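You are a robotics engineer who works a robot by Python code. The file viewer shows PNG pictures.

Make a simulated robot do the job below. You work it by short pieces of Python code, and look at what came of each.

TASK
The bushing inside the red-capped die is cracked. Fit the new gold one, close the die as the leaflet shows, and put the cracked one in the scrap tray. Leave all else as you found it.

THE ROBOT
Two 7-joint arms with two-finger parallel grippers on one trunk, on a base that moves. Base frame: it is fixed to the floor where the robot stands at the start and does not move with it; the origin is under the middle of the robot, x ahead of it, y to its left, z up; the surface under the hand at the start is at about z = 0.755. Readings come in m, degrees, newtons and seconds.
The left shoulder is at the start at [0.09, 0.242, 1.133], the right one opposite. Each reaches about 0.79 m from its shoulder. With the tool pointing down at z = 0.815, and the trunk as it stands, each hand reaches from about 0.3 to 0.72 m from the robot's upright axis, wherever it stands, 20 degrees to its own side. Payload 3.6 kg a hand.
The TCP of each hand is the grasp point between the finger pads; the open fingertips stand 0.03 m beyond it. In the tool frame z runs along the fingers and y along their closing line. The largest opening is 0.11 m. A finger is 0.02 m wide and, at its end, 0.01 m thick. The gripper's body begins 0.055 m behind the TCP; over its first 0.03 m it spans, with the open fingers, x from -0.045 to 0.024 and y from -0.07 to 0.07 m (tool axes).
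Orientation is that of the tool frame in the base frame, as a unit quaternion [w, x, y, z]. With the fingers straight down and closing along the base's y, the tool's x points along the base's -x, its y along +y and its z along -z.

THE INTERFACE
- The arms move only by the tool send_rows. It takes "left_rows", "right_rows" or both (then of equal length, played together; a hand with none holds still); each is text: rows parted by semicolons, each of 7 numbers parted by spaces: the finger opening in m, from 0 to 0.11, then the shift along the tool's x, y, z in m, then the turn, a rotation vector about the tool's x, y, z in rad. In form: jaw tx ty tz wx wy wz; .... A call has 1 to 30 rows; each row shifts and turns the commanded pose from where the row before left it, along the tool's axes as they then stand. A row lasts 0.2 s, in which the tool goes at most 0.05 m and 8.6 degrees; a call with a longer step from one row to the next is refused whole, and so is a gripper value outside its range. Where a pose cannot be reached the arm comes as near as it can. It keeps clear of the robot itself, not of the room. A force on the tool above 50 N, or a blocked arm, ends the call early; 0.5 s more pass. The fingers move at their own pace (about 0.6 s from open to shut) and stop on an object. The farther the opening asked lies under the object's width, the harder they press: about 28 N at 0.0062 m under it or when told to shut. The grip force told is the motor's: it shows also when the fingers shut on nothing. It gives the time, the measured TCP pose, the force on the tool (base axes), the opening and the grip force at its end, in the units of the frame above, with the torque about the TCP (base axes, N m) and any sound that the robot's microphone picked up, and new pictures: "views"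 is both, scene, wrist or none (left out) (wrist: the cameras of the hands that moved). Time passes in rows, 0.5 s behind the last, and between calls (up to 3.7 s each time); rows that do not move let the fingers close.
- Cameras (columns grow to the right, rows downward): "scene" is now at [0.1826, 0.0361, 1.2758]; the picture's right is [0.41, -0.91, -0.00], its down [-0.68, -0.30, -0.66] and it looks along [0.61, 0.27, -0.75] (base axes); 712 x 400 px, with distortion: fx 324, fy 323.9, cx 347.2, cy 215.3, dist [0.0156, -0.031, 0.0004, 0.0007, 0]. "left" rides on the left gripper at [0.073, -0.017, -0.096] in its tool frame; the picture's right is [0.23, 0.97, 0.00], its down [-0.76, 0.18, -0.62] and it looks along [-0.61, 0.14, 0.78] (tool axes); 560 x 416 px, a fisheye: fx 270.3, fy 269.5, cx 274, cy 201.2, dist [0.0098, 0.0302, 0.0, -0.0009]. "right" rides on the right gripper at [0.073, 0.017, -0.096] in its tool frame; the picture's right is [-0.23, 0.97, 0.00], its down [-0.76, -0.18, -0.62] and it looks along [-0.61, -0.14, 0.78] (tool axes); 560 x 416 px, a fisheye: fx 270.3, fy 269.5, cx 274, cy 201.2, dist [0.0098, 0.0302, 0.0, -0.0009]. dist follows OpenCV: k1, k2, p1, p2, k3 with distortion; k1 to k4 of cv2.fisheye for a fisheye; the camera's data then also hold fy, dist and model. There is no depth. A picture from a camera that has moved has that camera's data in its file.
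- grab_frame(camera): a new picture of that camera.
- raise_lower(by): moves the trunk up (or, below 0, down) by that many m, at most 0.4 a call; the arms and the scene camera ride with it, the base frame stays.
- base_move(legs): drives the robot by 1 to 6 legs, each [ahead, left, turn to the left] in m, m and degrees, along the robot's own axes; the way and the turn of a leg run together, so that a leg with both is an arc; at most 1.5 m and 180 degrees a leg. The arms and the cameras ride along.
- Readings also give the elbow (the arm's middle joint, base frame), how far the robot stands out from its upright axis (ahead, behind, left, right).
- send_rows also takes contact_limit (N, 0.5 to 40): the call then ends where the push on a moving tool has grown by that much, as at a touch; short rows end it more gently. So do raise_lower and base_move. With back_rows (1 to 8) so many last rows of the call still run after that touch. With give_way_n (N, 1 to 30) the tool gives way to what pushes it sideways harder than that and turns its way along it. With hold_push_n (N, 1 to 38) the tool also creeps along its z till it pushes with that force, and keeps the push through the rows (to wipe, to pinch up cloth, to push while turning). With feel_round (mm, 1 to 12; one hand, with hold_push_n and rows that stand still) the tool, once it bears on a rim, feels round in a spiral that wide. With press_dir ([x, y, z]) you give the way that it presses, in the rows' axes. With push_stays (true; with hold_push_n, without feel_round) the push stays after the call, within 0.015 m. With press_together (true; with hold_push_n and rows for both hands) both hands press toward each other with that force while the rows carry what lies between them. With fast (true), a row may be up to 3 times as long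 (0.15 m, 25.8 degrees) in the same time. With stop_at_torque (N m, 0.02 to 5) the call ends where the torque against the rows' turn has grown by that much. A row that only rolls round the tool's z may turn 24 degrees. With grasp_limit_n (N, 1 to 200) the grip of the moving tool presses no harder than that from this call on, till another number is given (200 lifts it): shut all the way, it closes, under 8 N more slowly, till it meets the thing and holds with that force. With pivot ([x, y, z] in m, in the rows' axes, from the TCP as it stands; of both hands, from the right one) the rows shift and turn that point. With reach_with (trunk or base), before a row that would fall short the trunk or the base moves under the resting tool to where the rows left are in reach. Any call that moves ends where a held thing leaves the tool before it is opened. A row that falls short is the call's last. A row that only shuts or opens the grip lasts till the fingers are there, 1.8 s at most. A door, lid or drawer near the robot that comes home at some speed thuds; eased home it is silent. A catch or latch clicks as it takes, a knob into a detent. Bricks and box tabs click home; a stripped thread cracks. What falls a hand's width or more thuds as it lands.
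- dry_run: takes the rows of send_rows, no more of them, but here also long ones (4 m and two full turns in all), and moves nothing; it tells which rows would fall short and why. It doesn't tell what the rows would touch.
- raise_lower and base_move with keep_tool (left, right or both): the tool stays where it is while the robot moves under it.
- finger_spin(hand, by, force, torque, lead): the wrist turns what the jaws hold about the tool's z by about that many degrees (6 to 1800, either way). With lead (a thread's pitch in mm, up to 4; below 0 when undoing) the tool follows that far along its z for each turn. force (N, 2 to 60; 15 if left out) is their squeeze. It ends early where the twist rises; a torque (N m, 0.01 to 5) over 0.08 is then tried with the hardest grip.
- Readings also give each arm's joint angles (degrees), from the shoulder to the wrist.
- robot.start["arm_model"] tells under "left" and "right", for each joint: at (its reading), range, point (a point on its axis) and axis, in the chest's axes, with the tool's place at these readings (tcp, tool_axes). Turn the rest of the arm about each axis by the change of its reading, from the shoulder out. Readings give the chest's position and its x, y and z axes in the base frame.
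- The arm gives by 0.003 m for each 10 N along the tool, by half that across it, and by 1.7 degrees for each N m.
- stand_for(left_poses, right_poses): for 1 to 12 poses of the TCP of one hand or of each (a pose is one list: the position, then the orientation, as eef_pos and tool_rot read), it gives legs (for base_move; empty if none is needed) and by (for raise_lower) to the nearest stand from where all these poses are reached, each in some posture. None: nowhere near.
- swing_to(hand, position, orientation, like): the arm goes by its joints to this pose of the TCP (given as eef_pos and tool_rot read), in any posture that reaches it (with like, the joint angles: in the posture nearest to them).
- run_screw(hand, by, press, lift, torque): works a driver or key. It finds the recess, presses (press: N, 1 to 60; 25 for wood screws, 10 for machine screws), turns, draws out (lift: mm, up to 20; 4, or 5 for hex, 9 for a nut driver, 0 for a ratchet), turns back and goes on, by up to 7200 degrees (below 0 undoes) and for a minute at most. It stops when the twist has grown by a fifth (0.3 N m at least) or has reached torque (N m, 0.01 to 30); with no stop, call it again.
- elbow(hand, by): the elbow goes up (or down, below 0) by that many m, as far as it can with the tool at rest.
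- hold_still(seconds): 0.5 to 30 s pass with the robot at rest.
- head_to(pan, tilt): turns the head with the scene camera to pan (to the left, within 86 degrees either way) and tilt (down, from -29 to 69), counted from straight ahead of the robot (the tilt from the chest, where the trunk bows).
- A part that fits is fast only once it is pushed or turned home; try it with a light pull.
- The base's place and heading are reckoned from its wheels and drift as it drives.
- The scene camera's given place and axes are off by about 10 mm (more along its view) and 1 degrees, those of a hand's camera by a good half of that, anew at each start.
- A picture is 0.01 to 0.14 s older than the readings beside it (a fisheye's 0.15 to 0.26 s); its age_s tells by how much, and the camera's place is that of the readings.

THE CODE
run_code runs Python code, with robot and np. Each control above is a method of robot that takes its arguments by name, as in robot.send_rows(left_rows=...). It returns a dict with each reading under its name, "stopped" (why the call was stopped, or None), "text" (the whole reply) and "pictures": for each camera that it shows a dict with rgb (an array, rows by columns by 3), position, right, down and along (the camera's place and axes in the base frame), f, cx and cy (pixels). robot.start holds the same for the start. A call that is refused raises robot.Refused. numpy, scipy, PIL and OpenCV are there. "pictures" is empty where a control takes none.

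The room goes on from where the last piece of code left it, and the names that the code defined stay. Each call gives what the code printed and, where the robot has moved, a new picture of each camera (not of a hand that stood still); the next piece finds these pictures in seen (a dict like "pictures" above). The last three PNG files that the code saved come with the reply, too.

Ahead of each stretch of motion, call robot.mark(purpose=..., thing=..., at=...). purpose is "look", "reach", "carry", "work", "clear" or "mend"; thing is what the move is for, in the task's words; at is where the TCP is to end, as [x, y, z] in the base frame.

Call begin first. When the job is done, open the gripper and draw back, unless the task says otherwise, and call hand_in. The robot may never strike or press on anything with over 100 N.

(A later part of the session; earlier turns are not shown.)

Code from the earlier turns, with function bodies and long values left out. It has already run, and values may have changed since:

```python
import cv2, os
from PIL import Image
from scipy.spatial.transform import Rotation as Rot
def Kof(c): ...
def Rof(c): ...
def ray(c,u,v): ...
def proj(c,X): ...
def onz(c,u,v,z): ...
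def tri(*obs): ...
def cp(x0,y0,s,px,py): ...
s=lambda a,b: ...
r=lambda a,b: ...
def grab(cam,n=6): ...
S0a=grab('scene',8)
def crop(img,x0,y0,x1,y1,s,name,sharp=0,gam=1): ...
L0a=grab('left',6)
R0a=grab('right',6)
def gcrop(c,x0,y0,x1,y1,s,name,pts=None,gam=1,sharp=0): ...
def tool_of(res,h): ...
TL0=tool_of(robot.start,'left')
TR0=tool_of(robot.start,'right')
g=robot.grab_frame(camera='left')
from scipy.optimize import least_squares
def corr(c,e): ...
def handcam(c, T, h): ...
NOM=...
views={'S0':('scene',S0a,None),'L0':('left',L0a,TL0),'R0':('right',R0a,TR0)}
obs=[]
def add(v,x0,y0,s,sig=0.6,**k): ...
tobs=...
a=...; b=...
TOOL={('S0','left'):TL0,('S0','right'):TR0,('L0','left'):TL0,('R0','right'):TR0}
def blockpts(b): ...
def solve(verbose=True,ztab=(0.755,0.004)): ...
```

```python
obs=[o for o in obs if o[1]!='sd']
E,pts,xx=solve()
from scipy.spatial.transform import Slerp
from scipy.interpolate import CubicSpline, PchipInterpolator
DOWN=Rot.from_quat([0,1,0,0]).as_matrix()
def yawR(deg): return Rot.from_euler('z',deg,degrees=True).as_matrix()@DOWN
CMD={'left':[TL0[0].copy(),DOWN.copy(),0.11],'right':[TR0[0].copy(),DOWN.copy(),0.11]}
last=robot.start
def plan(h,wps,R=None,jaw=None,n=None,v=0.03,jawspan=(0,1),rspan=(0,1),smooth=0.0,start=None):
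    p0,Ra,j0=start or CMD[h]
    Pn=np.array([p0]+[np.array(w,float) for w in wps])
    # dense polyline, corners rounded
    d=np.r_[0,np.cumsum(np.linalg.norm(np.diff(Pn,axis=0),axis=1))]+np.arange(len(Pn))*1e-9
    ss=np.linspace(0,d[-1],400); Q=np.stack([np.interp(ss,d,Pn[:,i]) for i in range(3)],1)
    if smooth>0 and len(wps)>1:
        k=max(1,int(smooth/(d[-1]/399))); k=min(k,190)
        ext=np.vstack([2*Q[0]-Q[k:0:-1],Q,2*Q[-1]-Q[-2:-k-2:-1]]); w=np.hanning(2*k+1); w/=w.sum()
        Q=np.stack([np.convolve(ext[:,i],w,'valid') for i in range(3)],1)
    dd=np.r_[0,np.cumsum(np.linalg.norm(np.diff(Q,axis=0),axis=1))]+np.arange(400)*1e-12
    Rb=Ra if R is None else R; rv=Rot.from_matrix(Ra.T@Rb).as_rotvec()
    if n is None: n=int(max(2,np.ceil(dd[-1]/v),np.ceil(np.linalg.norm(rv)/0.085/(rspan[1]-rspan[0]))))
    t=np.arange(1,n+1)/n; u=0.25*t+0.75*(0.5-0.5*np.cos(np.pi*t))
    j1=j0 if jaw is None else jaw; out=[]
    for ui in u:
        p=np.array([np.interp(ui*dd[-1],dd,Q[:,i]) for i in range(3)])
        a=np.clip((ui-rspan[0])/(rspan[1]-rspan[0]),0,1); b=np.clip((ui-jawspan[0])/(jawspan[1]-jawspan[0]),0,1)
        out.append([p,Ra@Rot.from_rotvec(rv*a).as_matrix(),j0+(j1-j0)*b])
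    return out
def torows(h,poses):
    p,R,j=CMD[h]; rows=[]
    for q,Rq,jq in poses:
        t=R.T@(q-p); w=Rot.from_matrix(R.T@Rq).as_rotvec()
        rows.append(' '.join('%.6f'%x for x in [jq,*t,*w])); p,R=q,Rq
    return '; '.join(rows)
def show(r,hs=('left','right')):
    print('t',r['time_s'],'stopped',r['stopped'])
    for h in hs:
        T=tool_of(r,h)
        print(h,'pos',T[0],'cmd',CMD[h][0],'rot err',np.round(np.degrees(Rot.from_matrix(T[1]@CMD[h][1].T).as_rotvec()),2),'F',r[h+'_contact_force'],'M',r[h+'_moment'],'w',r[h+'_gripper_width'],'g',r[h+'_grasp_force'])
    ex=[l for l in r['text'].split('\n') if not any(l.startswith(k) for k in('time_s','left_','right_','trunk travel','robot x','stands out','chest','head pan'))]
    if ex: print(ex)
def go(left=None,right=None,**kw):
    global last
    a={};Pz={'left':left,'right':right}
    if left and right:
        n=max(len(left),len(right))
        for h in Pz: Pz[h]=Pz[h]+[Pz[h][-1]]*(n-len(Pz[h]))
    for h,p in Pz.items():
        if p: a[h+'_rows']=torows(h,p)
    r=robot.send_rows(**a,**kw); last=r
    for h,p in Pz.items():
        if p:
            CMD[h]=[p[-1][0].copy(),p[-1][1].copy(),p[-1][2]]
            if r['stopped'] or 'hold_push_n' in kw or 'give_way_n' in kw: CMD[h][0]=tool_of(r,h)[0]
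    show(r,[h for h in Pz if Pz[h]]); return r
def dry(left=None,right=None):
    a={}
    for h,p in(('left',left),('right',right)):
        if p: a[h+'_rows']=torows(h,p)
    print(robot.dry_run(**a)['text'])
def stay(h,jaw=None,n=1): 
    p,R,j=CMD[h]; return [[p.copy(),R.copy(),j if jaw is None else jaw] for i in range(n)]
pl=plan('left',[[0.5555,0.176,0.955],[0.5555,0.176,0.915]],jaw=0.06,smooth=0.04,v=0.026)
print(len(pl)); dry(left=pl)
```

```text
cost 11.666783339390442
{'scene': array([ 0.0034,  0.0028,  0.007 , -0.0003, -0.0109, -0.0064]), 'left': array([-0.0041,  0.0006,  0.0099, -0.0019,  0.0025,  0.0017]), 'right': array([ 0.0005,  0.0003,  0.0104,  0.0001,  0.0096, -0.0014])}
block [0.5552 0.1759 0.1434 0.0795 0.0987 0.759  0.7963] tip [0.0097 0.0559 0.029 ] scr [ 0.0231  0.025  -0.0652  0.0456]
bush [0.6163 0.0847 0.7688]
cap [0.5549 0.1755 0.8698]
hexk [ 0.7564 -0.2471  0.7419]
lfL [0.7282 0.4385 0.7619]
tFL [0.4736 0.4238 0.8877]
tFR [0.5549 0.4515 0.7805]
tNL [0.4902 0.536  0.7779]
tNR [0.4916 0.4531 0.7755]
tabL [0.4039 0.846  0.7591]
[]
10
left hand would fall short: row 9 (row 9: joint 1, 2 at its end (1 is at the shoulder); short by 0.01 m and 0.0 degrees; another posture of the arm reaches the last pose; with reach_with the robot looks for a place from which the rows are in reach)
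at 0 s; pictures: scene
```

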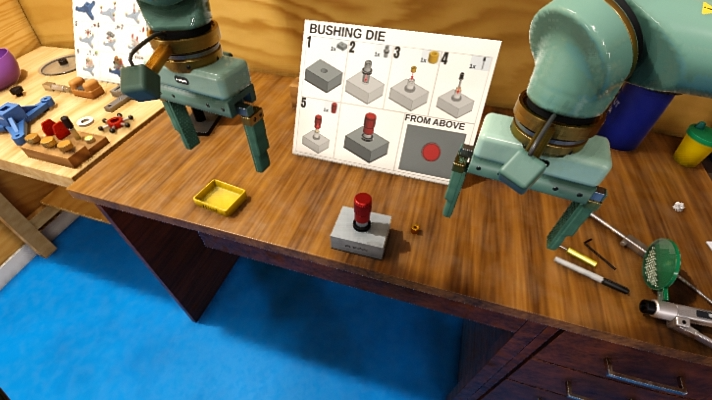

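```python
AM=robot.start['arm_model']
def chest(r): return np.array(r['chest position']),np.array(r['chest axes']).T
def fk(h,q,ch=None,full=False):
    m=AM[h]; R=np.eye(3); t=np.zeros(3); P_=[]
    for i in range(7):
        a=np.array(m['axis'][i]); a=a/np.linalg.norm(a); p=np.array(m['point'][i])
        P_.append(R@p+t)
        Ri=Rot.from_rotvec(a*np.radians(q[i]-m['at'][i])).as_matrix()
        t=R@(p-Ri@p)+t; R=R@Ri
    c,Rc=ch or chest(last)
    p=c+Rc@(R@np.array(m['tcp'])+t); Rt=Rc@R@np.array(m['tool_axes']).T
    if full: return p,Rt,[c+Rc@x for x in P_]
    return p,Rt
for h in('left','right'): print(fk(h,robot.start[h+'_joint angles'],full=True))
def ik(h,p,R,q0,wq=1e-4,ch=None):
    rg=np.array(AM[h]['range']); 
    def f(q):
        a,b=fk(h,q,ch); return np.r_[(a-p)*10,Rot.from_matrix(R.T@b).as_rotvec(),wq*(q-q0)]
    so=least_squares(f,np.clip(q0,rg[:,0]+1,rg[:,1]-1),bounds=(rg[:,0],rg[:,1]))
    return so.x,np.linalg.norm(so.fun[:6]),np.min(np.minimum(so.x-rg[:,0],rg[:,1]-so.x))
rng=np.random.default_rng(0)
for h,p in(('left',[0.555,0.176,0.915]),('right',[0.555,0.176,0.90])):
    rg=np.array(AM[h]['range']); sols=[]
    for i in range(60):
        q,e,m=ik(h,np.array(p),DOWN,rng.uniform(rg[:,0],rg[:,1]),1e-6)
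        if e<2e-3: sols.append((q,m))
    sols.sort(key=lambda s:np.abs(s[0]-robot.start[h+'_joint angles']).sum())
    print(h)
    for q,m in sols[:22]: print(np.round(q),round(m),'elbow',fk(h,q,full=True)[2][3])
```

```text
(array([0.4417, 0.3352, 1.0194]), array([[-1.    , -0.0003,  0.0008],
       [-0.0003,  1.    ,  0.0004],
       [-0.0008,  0.0004, -1.    ]]), [array([0.0908, 0.1741, 1.133 ]), array([0.0908, 0.2421, 1.133 ]), array([0.1177, 0.3177, 1.1812]), array([0.2082, 0.4861, 1.2907]), array([0.2962, 0.45  , 1.273 ]), array([0.4415, 0.3351, 1.2095]), array([0.4416, 0.3352, 1.1545])])
(array([ 0.4939, -0.0268,  0.991 ]), array([[-1.    ,  0.0015,  0.0004],
       [ 0.0015,  1.    ,  0.0002],
       [-0.0004,  0.0002, -1.0001]]), [array([ 0.0907, -0.1732,  1.1329]), array([ 0.0907, -0.2413,  1.1329]), array([ 0.1767, -0.2648,  1.1617]), array([ 0.3863, -0.2921,  1.2239]), array([ 0.4391, -0.2116,  1.2161]), array([ 0.4938, -0.0268,  1.181 ]), array([ 0.4938, -0.0268,  1.126 ])])
left
[  85.   32.  -71.   89.  119. -124.   96.] 40 elbow [0.3602 0.3862 1.0635]
[  91.   34.  -80.   89.  120. -115.   92.] 44 elbow [0.3626 0.3918 1.0893]
[  91.   34.  -80.   89.  120. -115.   92.] 44 elbow [0.3627 0.3919 1.0904]
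[  93.   34.  -82.   89.  120. -113.   91.] 44 elbow [0.3631 0.3926 1.0959]
[  94.   34.  -84.   89.  120. -112.   91.] 44 elbow [0.3635 0.3931 1.1008]
[  75.   28.  -55.   89.  120. -141.  104.] 23 elbow [0.355  0.3676 1.0205]
[  72.   26.  -51.   89.  121. -147.  107.] 17 elbow [0.3533 0.3602 1.009 ]
[ 105.   34. -101.   89.  123.  -97.   84.] 41 elbow [0.366  0.3912 1.1471]
[ 106.   34. -102.   89.  123.  -97.   84.] 41 elbow [0.3661 0.3911 1.1482]
[  70.   24.  -47.   89.  123. -154.  111.] 10 elbow [0.3514 0.3517 0.9978]
[ 111.   32. -109.   89.  125.  -91.   81.] 38 elbow [0.3666 0.3862 1.1694]
[  67.   22.  -42.   89.  127. -164.  118.] 0 elbow [0.349  0.3402 0.985 ]
[ 123.   26. -129.   89.  133.  -75.   71.] 18 elbow [0.3663 0.3608 1.2235]
[ 67.  22. -42.  89. 159. 164. 149.] 0 elbow [0.349  0.3402 0.9849]
[ 68.  23. -43.  89. 164. 160. 153.] 0 elbow [0.3497 0.3439 0.9887]
[ 116.   31. -117.   89. -101.   85. -152.] 20 elbow [0.3668 0.3787 1.1907]
[ 115.   31. -116.   89. -102.   86. -152.] 20 elbow [0.3668 0.3802 1.1871]
[ 128.   22. -138.   89.  -78.   67. -152.] 9 elbow [0.3649 0.3412 1.248 ]
[ 104.   34.  -99.   89. -118.  100. -156.] 16 elbow [0.3657 0.3923 1.1401]
[ 132.   17. -146.   89.  -66.   61. -154.] 1 elbow [0.363  0.3187 1.2681]
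[ 102.   34.  -97.   89. -120.  101. -157.] 15 elbow [0.3655 0.3929 1.135 ]
[  90.   34.  -79.   89. -139.  117. -165.] 7 elbow [0.3622 0.3912 1.085 ]
right
at 0 s; pictures: none, as the robot has not moved
```

```python
def quat(R):
    q=Rot.from_matrix(R).as_quat(); return [float(q[3]),float(q[0]),float(q[1]),float(q[2])]
def pose7(p,R): return [float(x) for x in p]+quat(R)
LP=[pose7(p,DOWN) for p in([0.555,0.176,0.86],[0.555,0.176,0.97],[0.616,0.085,0.785],[0.616,0.085,0.88],[0.52,0.495,0.80],[0.55,0.31,0.80])]
RP=[pose7(p,DOWN) for p in([0.555,0.176,0.86],[0.555,0.176,0.97])]
print(robot.stand_for(left_poses=LP,right_poses=RP)['text'])
c0=chest(last)
for sh in([0.05,0.10],[0.07,0.10],[0.08,0.08],[0.07,0.13]):
    ch=(c0[0]+[*sh,0],c0[1]); print('shift',sh)
    for p in LP:
        q,e,m=ik('left',np.array(p[:3]),DOWN,np.array([95,34,-84,89,120,-112,91.]),1e-4,ch); print('  L',p[:3],np.round(q),round(e,4),round(m))
    for yw in(0,30):
      for p in RP:
        q,e,m=ik('right',np.array(p[:3]),yawR(yw),np.array(robot.start['right_joint angles']),1e-4,ch); print('  R',yw,p[:3],np.round(q),round(e,4),round(m))
```

```text
legs: [[0.225, 0.15, 0.0]]
by: 0.0
shift [0.05, 0.1]
  L [0.555, 0.176, 0.86] [  89.   23.  -88.   94.  112. -106.  104.] 0.0 46
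  L [0.555, 0.176, 0.97] [ 104.   24.  -88.   95.  130. -113.  109.] 0.0 34
  L [0.616, 0.085, 0.785] [ 83.  -2. -90.  53. 103. -95.  85.] 0.0 21
  L [0.616, 0.085, 0.88] [  92.    2.  -87.   62.  114. -107.   95.] 0.0 25
  L [0.52, 0.495, 0.8] [ 77.  68. -86.  99. 104. -88.  59.] 0.0001 45
  L [0.55, 0.31, 0.8] [ 79.  43. -86.  99. 102. -98.  87.] 0.0 45
  R 0 [0.555, 0.176, 0.86] [ 103.   -6. -109.   69. -106.   86. -132.] 0.0 17
  R 0 [0.555, 0.176, 0.97] [ 115.   -5. -105.   71. -100.   96. -137.] 0.0 18
  R 30 [0.555, 0.176, 0.86] [ 104.   -7. -111.   69. -104.   85. -161.] 0.0 11
  R 30 [0.555, 0.176, 0.97] [ 116.   -5. -106.   71.  -99.   95. -167.] 0.0001 5
shift [0.07, 0.1]
  L [0.555, 0.176, 0.86] [  89.   25.  -89.   99.  112. -106.  108.] 0.0 45
  L [0.555, 0.176, 0.97] [ 105.   25.  -89.  101.  130. -112.  112.] 0.0 34
  L [0.616, 0.085, 0.785] [ 82.   1. -90.  61. 103. -97.  91.] 0.0 24
  L [0.616, 0.085, 0.88] [  92.    4.  -88.   69.  115. -107.  100.] 0.0 27
  L [0.52, 0.495, 0.8] [ 77.  71. -87. 104. 102. -86.  60.] 0.0001 40
  L [0.55, 0.31, 0.8] [ 79.  45. -87. 104. 101. -98.  90.] 0.0 40
  R 0 [0.555, 0.176, 0.86] [ 103.   -5. -109.   75. -107.   86. -127.] 0.0 18
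  R 0 [0.555, 0.176, 0.97] [ 116.   -3. -104.   77. -101.   95. -132.] 0.0 20
  R 30 [0.555, 0.176, 0.86] [ 105.   -5. -111.   75. -105.   84. -156.] 0.0 16
  R 30 [0.555, 0.176, 0.97] [ 117.   -4. -105.   77. -100.   94. -162.] 0.0 10
shift [0.08, 0.08]
  L [0.555, 0.176, 0.86] [  88.   29.  -89.  103.  111. -106.  108.] 0.0 41
  L [0.555, 0.176, 0.97] [ 105.   29.  -89.  105.  130. -112.  112.] 0.0 34
  L [0.616, 0.085, 0.785] [ 82.   6. -90.  69. 102. -97.  93.] 0.0 29
  L [0.616, 0.085, 0.88] [  92.    9.  -88.   76.  115. -107.  102.] 0.0 32
  L [0.52, 0.495, 0.8] [ 78.  74. -88. 104. 103. -85.  56.] 0.0001 40
  L [0.55, 0.31, 0.8] [ 78.  49. -87. 107. 101. -97.  88.] 0.0 37
  R 0 [0.555, 0.176, 0.86] [ 103.   -8. -109.   73. -107.   86. -126.] 0.0 15
  R 0 [0.555, 0.176, 0.97] [ 116.   -7. -103.   75. -101.   95. -131.] 0.0 16
  R 30 [0.555, 0.176, 0.86] [ 104.   -9. -110.   73. -105.   85. -155.] 0.0 14
  R 30 [0.555, 0.176, 0.97] [ 116.   -7. -104.   75.  -99.   95. -160.] 0.0 12
shift [0.07, 0.13]
  L [0.555, 0.176, 0.86] [  89.   19.  -90.   95.  112. -106.  110.] 0.0 42
  L [0.555, 0.176, 0.97] [ 105.   20.  -89.   97.  130. -111.  114.] 0.0 34
  L [0.616, 0.085, 0.785] [ 82.  -5. -91.  54. 103. -96.  89.] 0.0 18
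  L [0.616, 0.085, 0.88] [  92.   -2.  -88.   63.  115. -107.   99.] 0.0 21
  L [0.52, 0.495, 0.8] [ 77.  68. -87. 107. 101. -88.  66.] 0.0001 37
  L [0.55, 0.31, 0.8] [ 79.  40. -87. 103. 101. -99.  94.] 0.0 41
  R 0 [0.555, 0.176, 0.86] [ 104.    1. -109.   81. -109.   85. -126.] 0.0 24
  R 0 [0.555, 0.176, 0.97] [ 116.    2. -104.   83. -102.   94. -131.] 0.0 25
  R 30 [0.555, 0.176, 0.86] [ 105.    0. -111.   81. -106.   83. -155.] 0.0 17
  R 30 [0.555, 0.176, 0.97] [ 117.    2. -105.   83. -100.   93. -161.] 0.0 11
at 0 s; pictures: scene
```

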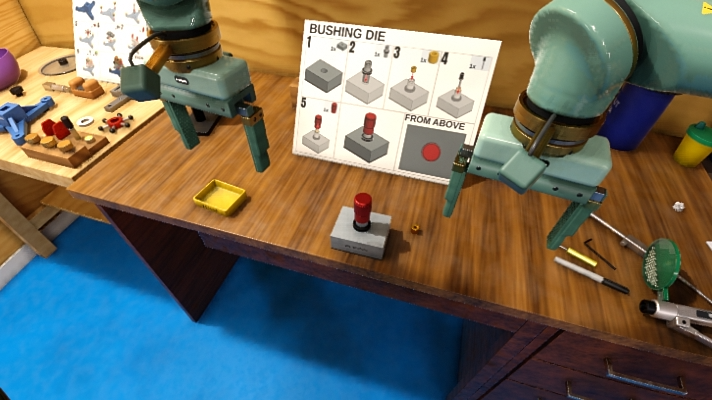

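```python
Sc=corr(S0a,E['scene'])
for u,v in[(67,188),(200,226),(340,262),(530,312),(700,350)]: print('edge',onz(Sc,u,v,0.758))
print('handle',onz(Sc,610,368,0.68),onz(Sc,610,368,0.6),'panel foot',onz(Sc,196,321,0.0))
ch=(c0[0]+[0.09,0.11,0],c0[1])
qa=np.array(robot.start['left_joint angles'])
for qq in([104,27,-88,100,130,-112,112.],[118,24,-115,100,135,-90,100.]):
    qb,e,m=ik('left',np.array([0.555,0.19,0.99]),DOWN,np.array(qq),1e-4,ch); print(np.round(qb),e,m)
    for t in np.linspace(0,1,9):
        p,R,J=fk('left',qa+(qb-qa)*t,ch,True); print(round(t,2),p,'z',R[:,2],'elbow',J[3])
```

```text
edge [0.4065 0.8502 0.758 ]
edge [0.4461 0.4879 0.758 ]
edge [0.4861 0.1888 0.758 ]
edge [ 0.5283 -0.1404  0.758 ]
edge [ 0.57   -0.4016  0.758 ]
handle [ 0.5286 -0.3031  0.68  ] [ 0.5751 -0.3489  0.6   ] panel foot [0.4317 0.8289 0.    ]
[ 107.   27.  -89.  105.  133. -113.  116.] 4.304805275248612e-06 30.649083656000215
0.0 [0.5317 0.4452 1.0194] z [ 0.0008  0.0004 -1.    ] elbow [0.2982 0.5961 1.2907]
0.12 [0.5141 0.5108 1.02  ] z [ 0.0525 -0.0912 -0.9945] elbow [0.239  0.6351 1.2543]
0.25 [0.5002 0.5327 0.9947] z [ 0.0801 -0.2328 -0.9693] elbow [0.2075 0.6582 1.1945]
0.38 [0.5037 0.5103 0.9614] z [ 0.0731 -0.3856 -0.9198] elbow [0.2117 0.6639 1.1281]
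0.5 [0.522  0.4523 0.9396] z [ 0.0196 -0.501  -0.8653] elbow [0.25   0.652  1.0739]
0.62 [0.5423 0.3742 0.9378] z [-0.0684 -0.5344 -0.8425] elbow [0.3116 0.6236 1.0472]
0.75 [0.5533 0.2945 0.9518] z [-0.1422 -0.458  -0.8775] elbow [0.3802 0.5811 1.0556]
0.88 [0.5542 0.2295 0.9709] z [-0.1344 -0.2706 -0.9533] elbow [0.4381 0.5276 1.0981]
1.0 [0.555 0.19  0.99 ] z [-0. -0. -1.] elbow [0.4707 0.4666 1.1651]
[ 125.   24. -110.  105.  135.  -90.  102.] 4.178899158899589e-06 28.621240127824933
0.0 [0.5317 0.4452 1.0194] z [ 0.0008  0.0004 -1.    ] elbow [0.2982 0.5961 1.2907]
0.12 [0.5154 0.51   1.0195] z [ 0.0759 -0.1289 -0.9888] elbow [0.234  0.6364 1.2536]
0.25 [0.506  0.5238 0.9926] z [ 0.1279 -0.3097 -0.9422] elbow [0.2032 0.6594 1.1902]
0.38 [0.5167 0.4868 0.962 ] z [ 0.1299 -0.4932 -0.8602] elbow [0.2146 0.6635 1.1227]
0.5 [0.5383 0.4123 0.9487] z [ 0.0607 -0.6231 -0.7799] elbow [0.2634 0.6488 1.0748]
0.62 [0.5529 0.3227 0.9558] z [-0.0583 -0.6505 -0.7573] elbow [0.333  0.617  1.0634]
0.75 [0.5519 0.2433 0.9703] z [-0.1561 -0.5483 -0.8216] elbow [0.4011 0.5715 1.0939]
0.88 [0.546  0.1953 0.9799] z [-0.1487 -0.3199 -0.9358] elbow [0.4466 0.516  1.1593]
1.0 [0.555 0.19  0.99 ] z [-0. -0. -1.] elbow [0.4556 0.4544 1.2434]
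at 0 s; pictures: none, as the robot has not moved
```

```python
robot.mark(purpose="reach",thing="red cap of the die",at=[0.555,0.176,0.865])
r=robot.base_move(legs=[[0.09,0.11,0]],keep_tool='right'); last=r
print(r['text'])
```

```text
time_s: 3.7
left_eef_pos: [0.5349, 0.4467, 1.0196]
left_tool_rot: [0.0, 0.0, 1.0, 0.0]
left_contact_force: [-0.2, -1.3, -0.3]
left_moment: [0.0, 0.01, -0.01]
left_gripper_width: 0.1099
left_grasp_force: 0.0
left_joint angles: [-17.9, 126.2, 26.9, 115.3, 140.5, -84.3, 62.7]
left_elbow: [0.3011, 0.5978, 1.2911]
right_eef_pos: [0.4962, -0.0252, 0.9885]
right_tool_rot: [-0.001, 0.0, 1.0, 0.001]
right_contact_force: [-0.6, -0.5, 0.5]
right_moment: [-0.02, -0.01, 0.03]
right_gripper_width: 0.1102
right_grasp_force: 0.0
right_joint angles: [124.6, 38.5, -106.3, 124.1, -104.0, 94.5, -126.8]
right_elbow: [0.4293, -0.2992, 1.2304]
trunk travel left (down, up): [-0.25, 0.513]
robot x, y, heading: [0.092, 0.1146, 0.1]
stands out: [0.499, 0.328, 0.565, 0.483]
chest position: [0.1628, 0.1108, 1.1371]
chest axes: [[0.9805, -0.0009, -0.1963], [0.001, 1.0, 0.0002], [0.1963, -0.0004, 0.9805]]
head pan, tilt: [24.0, 48.3]
at 4 s; pictures: scene, left
```

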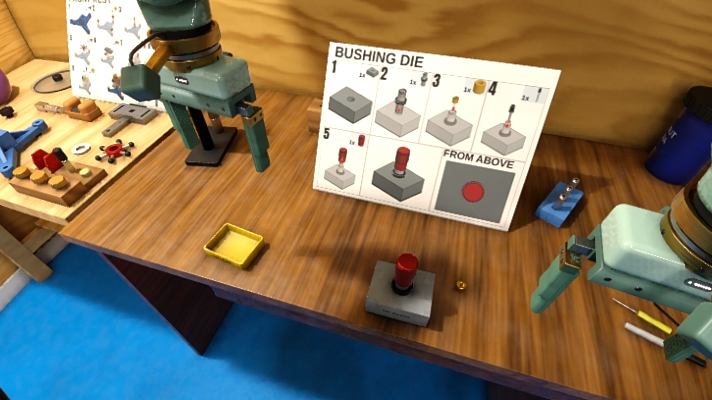

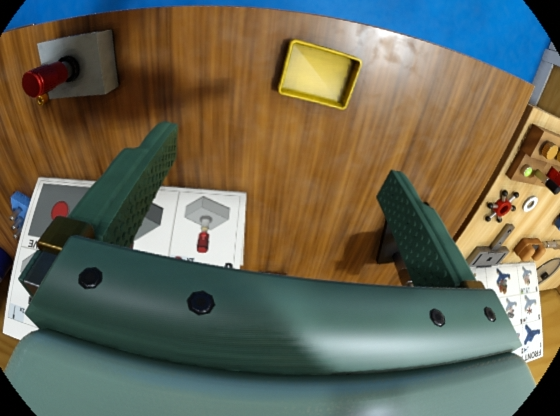

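```python
S1=grab('scene',5);L1=grab('left',4);R1=grab('right',4)
TL1=tool_of(last,'left');TR1=tool_of(last,'right')
for c,T in((L1,TL1),(R1,TR1)): print(T[1].T@(c['position']-T[0]), T[1].T@Rof(c))
names=['NRt','NLt','FRt','FLt','NRb','NLb','FRb','FLb','cap','bush']
X=[pts[n] for n in names]
gcrop(S1,355,245,475,335,8,'s.png',proj(corr(S1,E['scene']),X))
gcrop(L1,10,20,130,115,8,'l.png',proj(corr(L1,E['left']),X),gam=.7)
gcrop(R1,350,50,520,180,6,'r.png',proj(corr(R1,E['right']),X))
```

```text
[ 0.0725 -0.0176 -0.0955] [[ 0.2252 -0.762  -0.6071]
 [ 0.9743  0.1758  0.1407]
 [-0.0005 -0.6232  0.782 ]]
[ 0.0734  0.0158 -0.0973] [[-0.2278 -0.7615 -0.6067]
 [ 0.9737 -0.1773 -0.1431]
 [ 0.0014 -0.6234  0.7819]]
at 4 s; pictures: s.png, l.png, r.png
```

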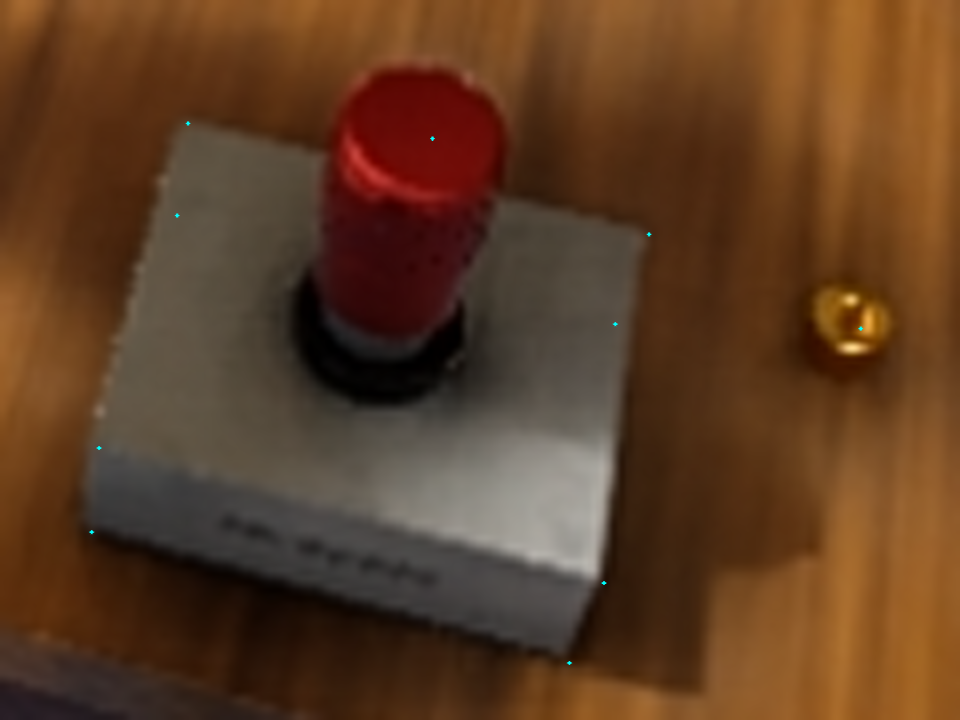

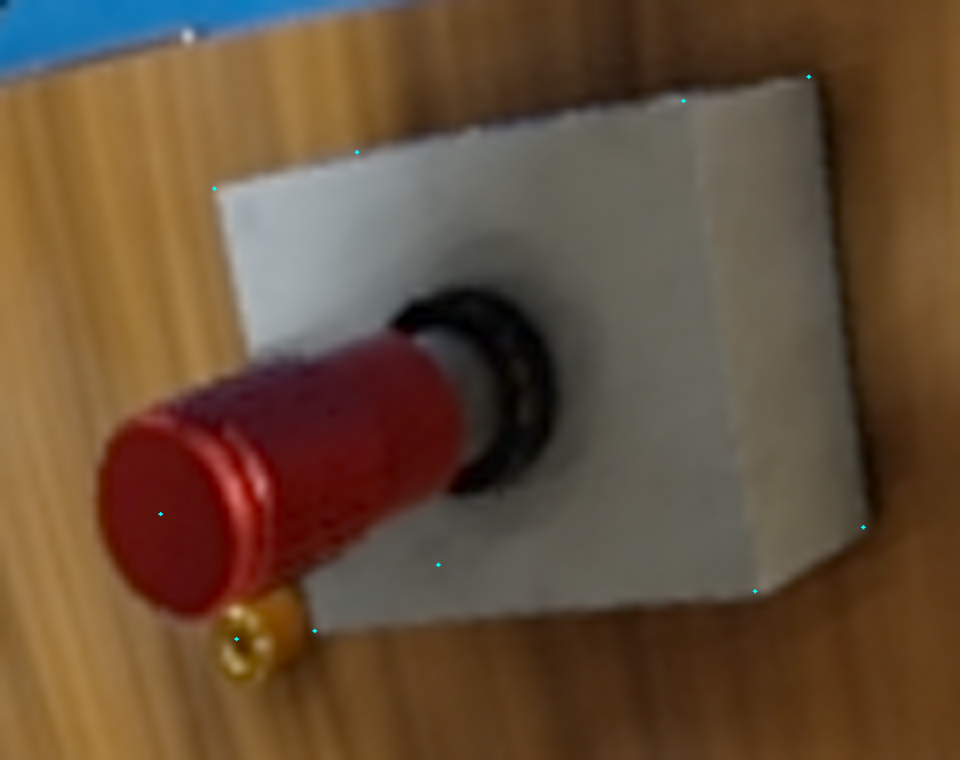

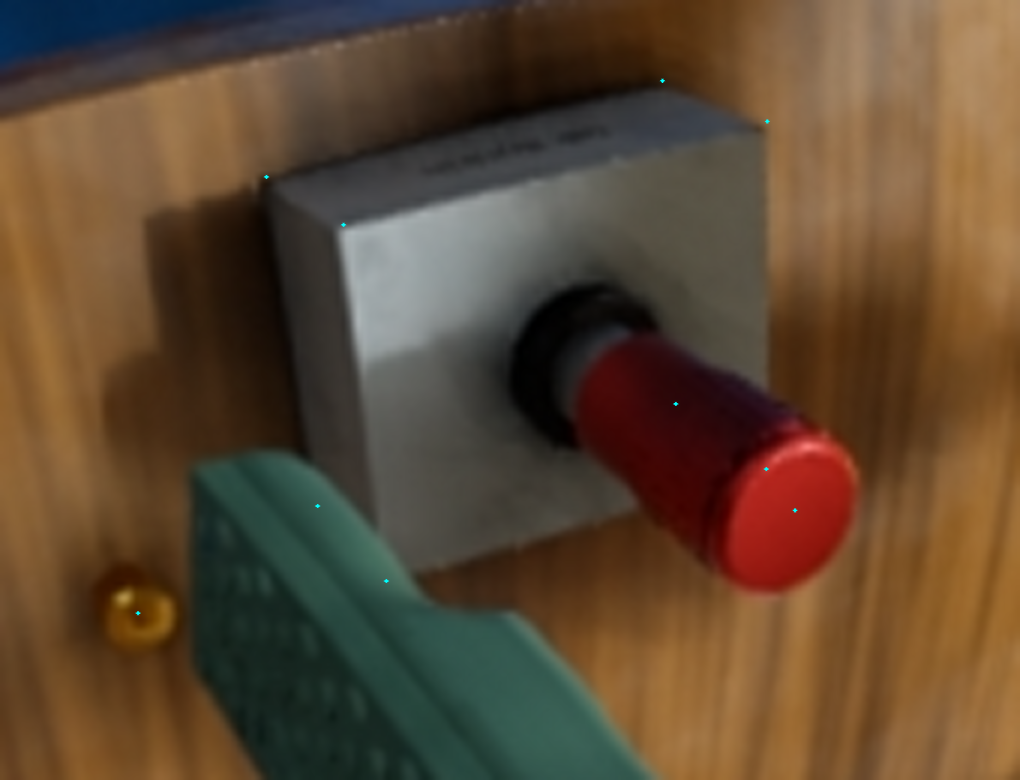

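```python
for v,k,c,T in(('S1','scene',S1,None),('L1','left',L1,TL1),('R1','right',R1,TR1)): views[v]=(k,c,T)
add('S1',355,245,8,cap=(422,130),bush=(850,317),NRt=(600,580),NLt=(91,445),NRb=(566,657),NLb=(84,528),FRt=(646,235),FLt=(183,122))
add('L1',10,20,8,cap=(165,516),bush=(243,645),NRt=(217,191),NLt=(686,100),NLb=(815,77),FLt=(760,596),FLb=(868,532),FRt=(316,632))
add('R1',350,50,6,cap=(790,514),bush=(139,614),NRt=(342,229),NLt=(764,130),NRb=(268,182),NLb=(660,87))
obs=[o for o in obs if o[1] not in('tFL','hexk')]
E,pts,xx=solve()
tgt=np.array([0.5555,0.177,0.965])
qb,e,m=ik('left',tgt,DOWN,np.array([106,27,-92,103,130,-108,112.]),1e-4); print(qb,e,m)
robot.mark(purpose="reach",thing="red cap of the die",at=[0.5555,0.177,0.865])
r=robot.swing_to(hand='left',position=list(map(float,tgt)),orientation=quat(DOWN),like=[float(x) for x in qb]); last=r
CMD['left']=[tgt.copy(),DOWN.copy(),0.11]; CMD['right'][0]=tool_of(r,'right')[0]
print(r['text'])
```

```text
cost 21.231531105556243
{'scene': array([ 0.0052,  0.0025,  0.0061, -0.0003, -0.0141, -0.0073]), 'left': array([-0.0048,  0.001 ,  0.0098, -0.0027,  0.0081,  0.0017]), 'right': array([ 0.0007,  0.0005,  0.0101, -0.0014,  0.009 , -0.0022])}
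block [0.5569 0.1768 0.1448 0.08   0.0993 0.7571 0.7945] tip [0.0097 0.0558 0.0282] scr [ 0.0224  0.0254 -0.0653  0.0462]
bush [0.6193 0.0858 0.7659]
cap [0.5566 0.1767 0.8685]
lfL [0.7308 0.4416 0.7598]
tFR [0.556  0.4539 0.779 ]
tNL [0.4907 0.5392 0.7762]
tNR [0.4922 0.4553 0.7741]
tabL [0.4032 0.8527 0.7573]
[]
[ 106.5585   24.6417  -92.3706  104.7068  128.9065 -107.5335  114.2855] 2.6690875085739965e-06 35.093522763843936
time_s: 7.7
left_eef_pos: [0.5558, 0.1781, 0.9646]
left_tool_rot: [0.0, 0.001, 1.0, -0.001]
left_contact_force: [-0.1, -0.4, -0.6]
left_moment: [0.02, -0.01, -0.02]
left_gripper_width: 0.1099
left_grasp_force: 0.1
left_joint angles: [107.8, 24.4, -94.0, 104.7, 128.7, -105.5, 113.3]
left_elbow: [0.4776, 0.456, 1.1659]
right_eef_pos: [0.4963, -0.025, 0.9884]
right_tool_rot: [-0.001, 0.0, 1.0, 0.001]
right_contact_force: [0.7, 0.3, -0.6]
right_moment: [0.0, -0.02, 0.03]
right_gripper_width: 0.1102
right_grasp_force: 0.1
right_joint angles: [124.5, 38.4, -106.6, 124.0, -104.0, 94.2, -126.7]
right_elbow: [0.4274, -0.3018, 1.2288]
trunk travel left (down, up): [-0.25, 0.513]
robot x, y, heading: [0.0919, 0.1145, 0.1]
stands out: [0.52, 0.328, 0.401, 0.482]
chest position: [0.1624, 0.1112, 1.1385]
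chest axes: [[0.9807, -0.0009, -0.1953], [0.0009, 1.0, 0.0], [0.1953, -0.0002, 0.9807]]
head pan, tilt: [24.0, 48.3]
at 8 s; pictures: scene, left
```

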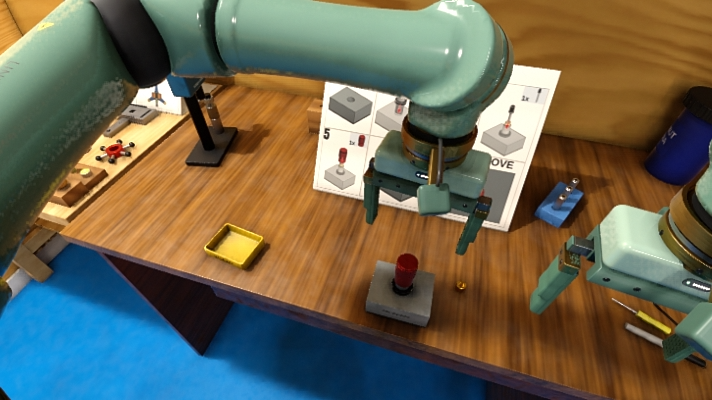

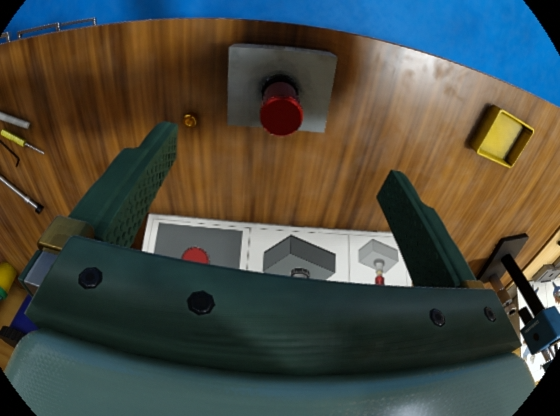

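```python
L2=grab('left',5); TL2=tool_of(last,'left'); print(TL2[1].T@(L2['position']-TL2[0]))
X=[pts[n] for n in names]
gcrop(L2,175,35,345,145,7,'l.png',proj(corr(L2,E['left']),X),gam=.6)
S2=grab('scene',4);R2=grab('right',4)
gcrop(S2,355,190,485,335,7,'s.png',proj(corr(S2,E['scene']),X+[TL2[0]+TL2[1]@np.array([x*.0097,y*.0558,.0282]) for y in(-1,1) for x in(1,-1)]),gam=.7)
gcrop(R2,0,0,560,416,2,'r.png',proj(corr(R2,E['right']),X+[TL2[0]+TL2[1]@np.array([x*.0097,y*.0558,.0282]) for y in(-1,1) for x in(1,-1)]),gam=.7)
```

```text
[ 0.073  -0.0188 -0.0959]
at 8 s; pictures: l.png, s.png, r.png
```

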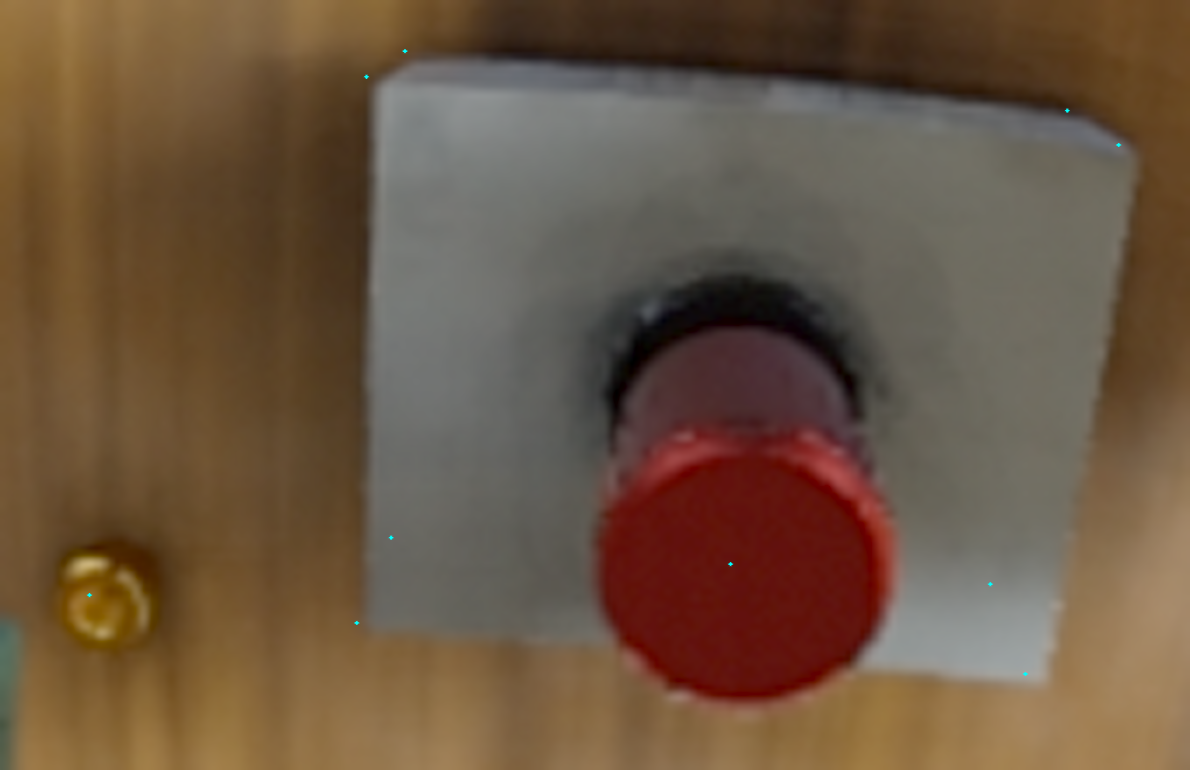

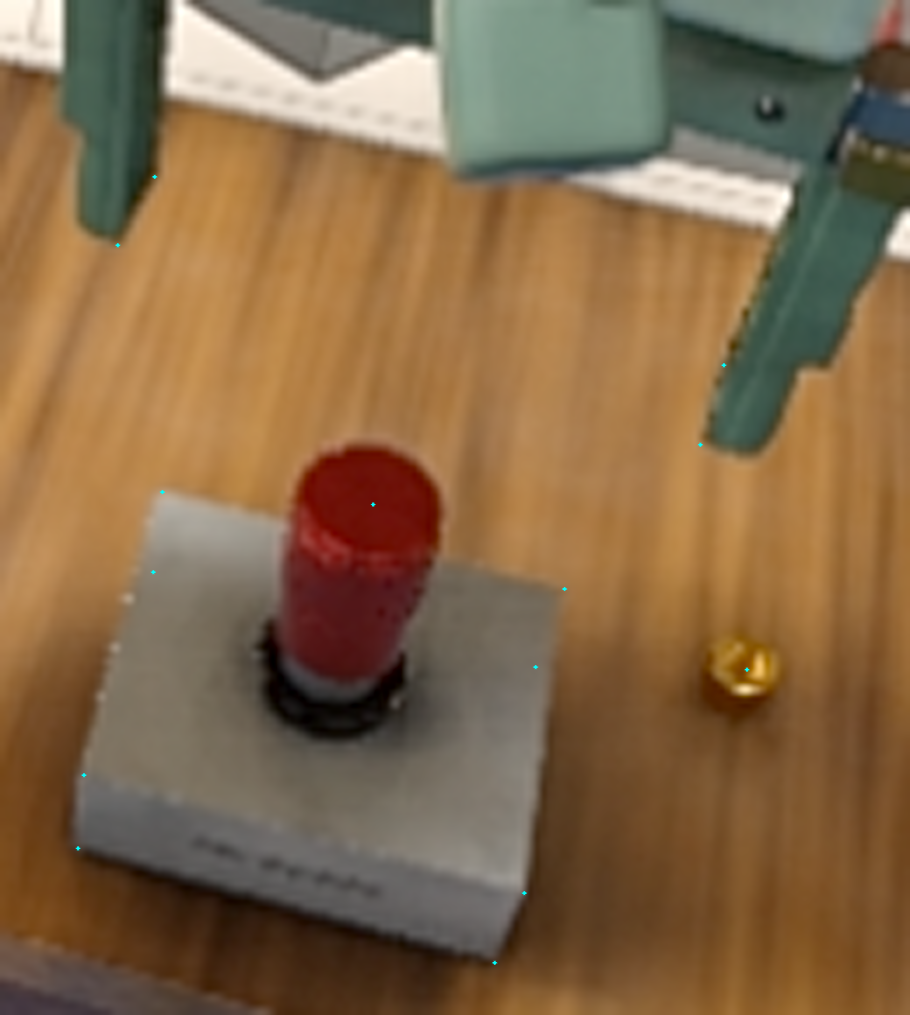

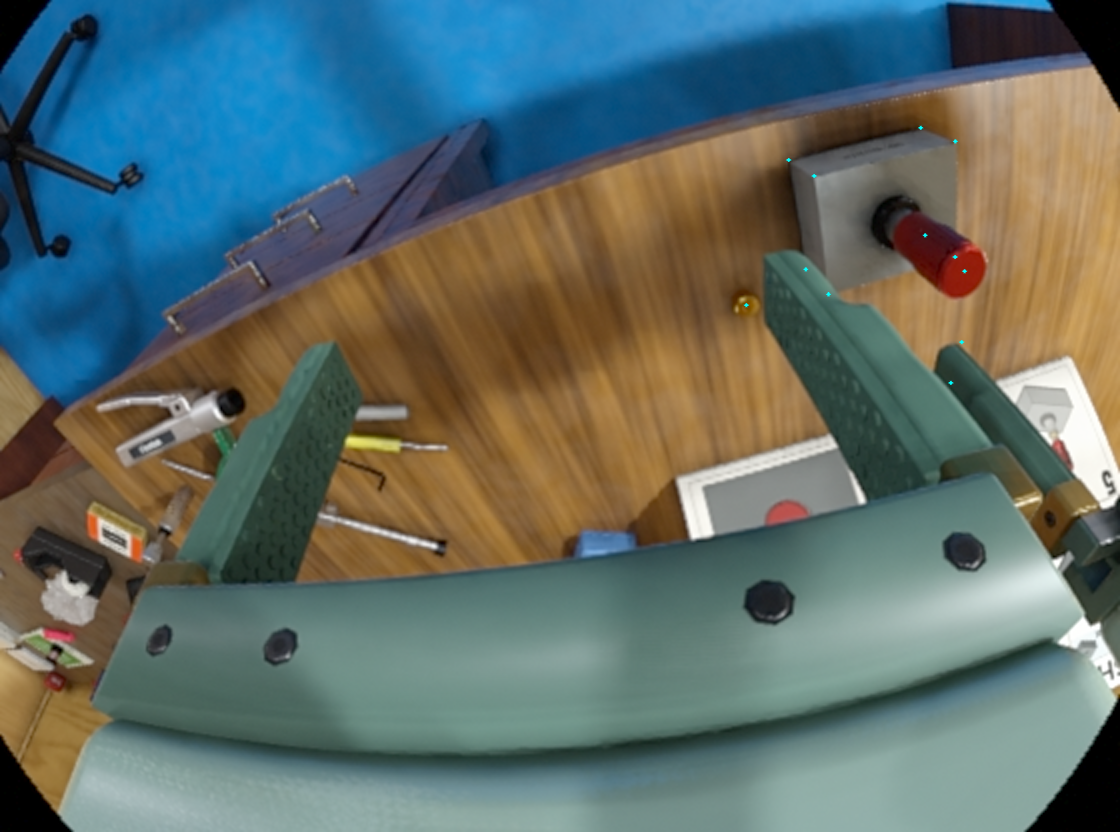

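```python
views['L2']=('left',L2,TL2); views['S2']=('scene',S2,None); views['R2']=('right',R2,tool_of(last,'right'))
add('L2',175,35,7,cap=(741,577),bush=(104,607),NRt=(376,86),NLt=(1138,153),NLb=(1082,117),NRb=(412,59),FLt=(1046,684),FRt=(367,632))
add('S2',355,190,7,cap=(369,498),bush=(743,666),NRt=(524,893),NLt=(80,775),NRb=(494,960),NLb=(75,846),FRt=(564,590),FLt=(160,490))
tobs+=[('S2','left','tip',1,-1,*cp(355,190,7,703,445)),('S2','left','tip',1,1,*cp(355,190,7,117,241)),('S2','left','tip',-1,1,*cp(355,190,7,157,175))]
NOMP={'left':np.array([.073,-.0175,-.096]),'right':np.array([.0735,.0165,-.0962])}
NOMR={h:NOM[h][1] for h in NOM}
NOMR['left']=Rot.from_matrix([NOM['left'][1],TL1[1].T@Rof(L1),TL2[1].T@Rof(L2)]).mean().as_matrix()
NOMR['right']=Rot.from_matrix([NOM['right'][1],TR1[1].T@Rof(R1)]).mean().as_matrix()
def fuse(c,T,h):
    Rc=Rof(c)@NOMR[h].T; R=Rot.from_matrix([Rc,T[1]]).mean().as_matrix()
    return (0.5*(T[0]+np.array(c['position'])-R@NOMP[h]),R)
def camT(h,T,e=None):
    e=E[h] if e is None else e
    d=dict(L0a if h=='left' else R0a); d['position']=T[0]+T[1]@NOMP[h]; d['right'],d['down'],d['along']=(T[1]@NOMR[h]).T; return corr(d,e)
LINK={('S0','left'):'L0',('S0','right'):'R0',('L0','left'):'L0',('R0','right'):'R0',('S2','left'):'L2'}
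def solve2(verbose=True,ztab=(0.755,0.003)):
    bn=list(blockpts([0]*7)); used={o[0] for o in obs}|{o[0] for o in tobs}
    vs=[v for v in views if v in used]
    nm=sorted({o[1] for o in obs}-set(bn))
    x0=[E['scene'],E['left'],E['right'],xx[18:32],np.zeros(3)]
    for n in nm:
        if n in pts: x0.append(pts[n])
        else:
            oo=[(corr(views[v][1],E[views[v][0]]),u,w) for v,m,u,w,_ in obs if m==n]; x0.append(tri(*oo)[0])
    x0.append(np.zeros(6*len(vs))); x0=np.concatenate(x0); k0=35+3*len(nm)
    F={v:fuse(views[v][1],views[v][2],views[v][0]) for v in vs if views[v][0]!='scene'}
    def unpack(x):
        E_={'scene':x[:6],'left':x[6:12],'right':x[12:18]}
        p_=blockpts(x[18:25]); p_.update({n:x[35+3*i:38+3*i] for i,n in enumerate(nm)})
        C={};T={}
        for i,v in enumerate(vs):
            k,c,_=views[v]; j=x[k0+6*i:k0+6*i+6]; dR=Rot.from_rotvec(j[3:]).as_matrix(); dt=j[:3].copy()
            if v[1:]=='0':
                Rz=Rot.from_euler('z',x[34]).as_matrix(); dR=Rz@dR
                p=F[v][0] if k!='scene' else np.array(c['position'])
                dt+=Rz@p-p+[x[32],x[33],0]
            if k=='scene':
                d=corr(c,E_[k]); d['position']=d['position']+dt; d['right'],d['down'],d['along']=(dR@Rof(d)).T; C[v]=d
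            else:
                T[v]=(F[v][0]+dt,dR@F[v][1]); C[v]=camT(k,T[v],E_[k])
        return E_,p_,C,T
    def res(x,det=False):
        E_,p_,C,T=unpack(x); r=[];D=[]
        for v in vs:
            oo=[o for o in obs if o[0]==v]; tt=[o for o in tobs if o[0]==v]
            XX=[p_[o[1]] for o in oo]; uv=[o[2:4] for o in oo]; sg=[o[4] for o in oo]; lab=[o[1] for o in oo]
            for _,h,kind,sx,sy,u,w in tt:
                Tt=T[LINK.get((v,h),v)]
                p={'tip':[sx*x[25],sy*x[26],x[27]],'s1':[x[28],sy*x[29],x[30]],'s2':[x[28],sy*x[31],x[30]]}[kind]
                XX.append(Tt[0]+Tt[1]@np.array(p)); uv.append((u,w)); sg.append(.7 if kind=='tip' else 1.5); lab.append(h+kind)
            e=proj(C[v],XX)-np.array(uv); r+=list((e/np.array(sg)[:,None]).ravel()); D+=[(v,l,ee) for l,ee in zip(lab,e)]
        r+=list(x[:3]/[.007,.007,.012])+list(x[3:6]/.012)
        for i in(6,12): r+=list(x[i:i+3]/[.004,.004,.007])+list(x[i+3:i+6]/.007)
        r+=[(x[23]-ztab[0])/ztab[1],(x[25]-.01)/.001,(x[26]-.055)/.001,(x[27]-.03)/.003,(x[28]-.024)/.004,(p_['tabL'][2]-x[23])/.001]
        r+=list(x[32:35]/[.002,.002,.003])+list((x[k0:].reshape(-1,6)/([.0005]*3+[.001]*3)).ravel())
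        r+=list((p_['cap'][:2]-x[18:20])/.0003)
        return D if det else np.array(r)
    so=least_squares(res,x0,loss='soft_l1',x_scale=0.01,max_nfev=30)
    E_,p_,C,T=unpack(so.x)
    if verbose:
        print('cost',so.cost); print(E_); print('block',so.x[18:25],'tip',so.x[25:28],'drift',so.x[32:35])
        for n in nm: print(n,p_[n])
        print({v:T[v][0] for v in T})
        print([(v,n,np.round(e,1)) for v,n,e in res(so.x,True) if np.abs(e).max()>1.0])
    return E_,p_,so.x,C,T
E,pts,xx,CC,TT=solve2()
print('cap in tool',TT['L2'][1].T@(pts['cap']-TT['L2'][0]), 'cmd',CMD['left'][0])
```

```text
cost 27.246161076296335
{'scene': array([ 0.0057,  0.0049,  0.0086,  0.0024, -0.0132, -0.0071]), 'left': array([-0.0065, -0.0001,  0.0116, -0.0005,  0.0048,  0.0011]), 'right': array([-0.0005, -0.0007,  0.011 , -0.0021,  0.0121, -0.0012])}
block [0.5565 0.1763 0.1451 0.0794 0.099  0.7583 0.7954] tip [0.0097 0.0558 0.0295] drift [0.0012 0.0002 0.0011]
bush [0.6187 0.0862 0.767 ]
cap [0.5564 0.1763 0.8686]
lfL [0.7279 0.4389 0.762 ]
tFR [0.5546 0.4509 0.7812]
tNL [0.4899 0.5346 0.779 ]
tNR [0.4919 0.4525 0.7758]
tabL [0.4036 0.8464 0.7584]
{'L0': array([0.443 , 0.3352, 1.0184]), 'R0': array([ 0.4944, -0.0255,  0.9902]), 'L1': array([0.5352, 0.4468, 1.0192]), 'R1': array([ 0.4965, -0.0254,  0.9898]), 'L2': array([0.5551, 0.1771, 0.9645])}
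[('R0', 'lfL', array([-0.2, -1.3]))]
cap in tool [-0.0013 -0.0006  0.0959] cmd [0.5555 0.177  0.965 ]
at 8 s; pictures: none, as the robot has not moved
```

```python
r=go(left=plan('left',[[0.5567,0.1763,0.862]],jaw=0.045,n=7))
```

```text
t 10.2 stopped None
left pos [0.5579 0.1763 0.8617] cmd [0.5567 0.1763 0.862 ] rot err [-0.23  0.11  0.  ] F [0.8, 0.0, -0.7] M [0.0, 0.01, 0.01] w 0.0445 g 0.1
["left joints allow a turn about the tool's z of: [310.0, -90.0]"]
at 10 s; pictures: scene, left
```

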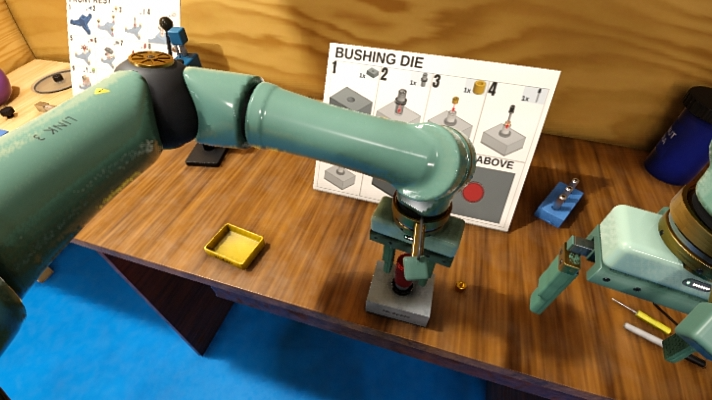

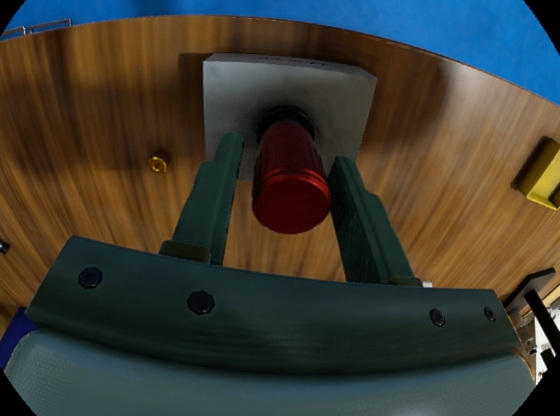

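```python
def snap(h,n=4):
    c=grab(h,n); T=tool_of(last,h); return c,T
def circ(c,r,n=48): 
    t=np.linspace(0,2*np.pi,n,endpoint=False); return np.array(c)+r*np.stack([np.cos(t),np.sin(t),0*t],1)
def tips(T,w): return [T[0]+T[1]@np.array([x*xx[25],y*(w/2+xx[26]-.055),xx[27]]) for y in(-1,1) for x in(1,-1)]
L3,TL3=snap('left'); F3=fuse(L3,TL3,'left'); print(F3[0])
gcrop(L3,190,40,390,245,5,'l.png',proj(camT('left',F3),[pts[n] for n in names]+tips(F3,.0445)+list(circ(pts['cap'],.0135,24))),gam=.55)
```

```text
[0.5586 0.176  0.862 ]
at 10 s; pictures: l.png
```

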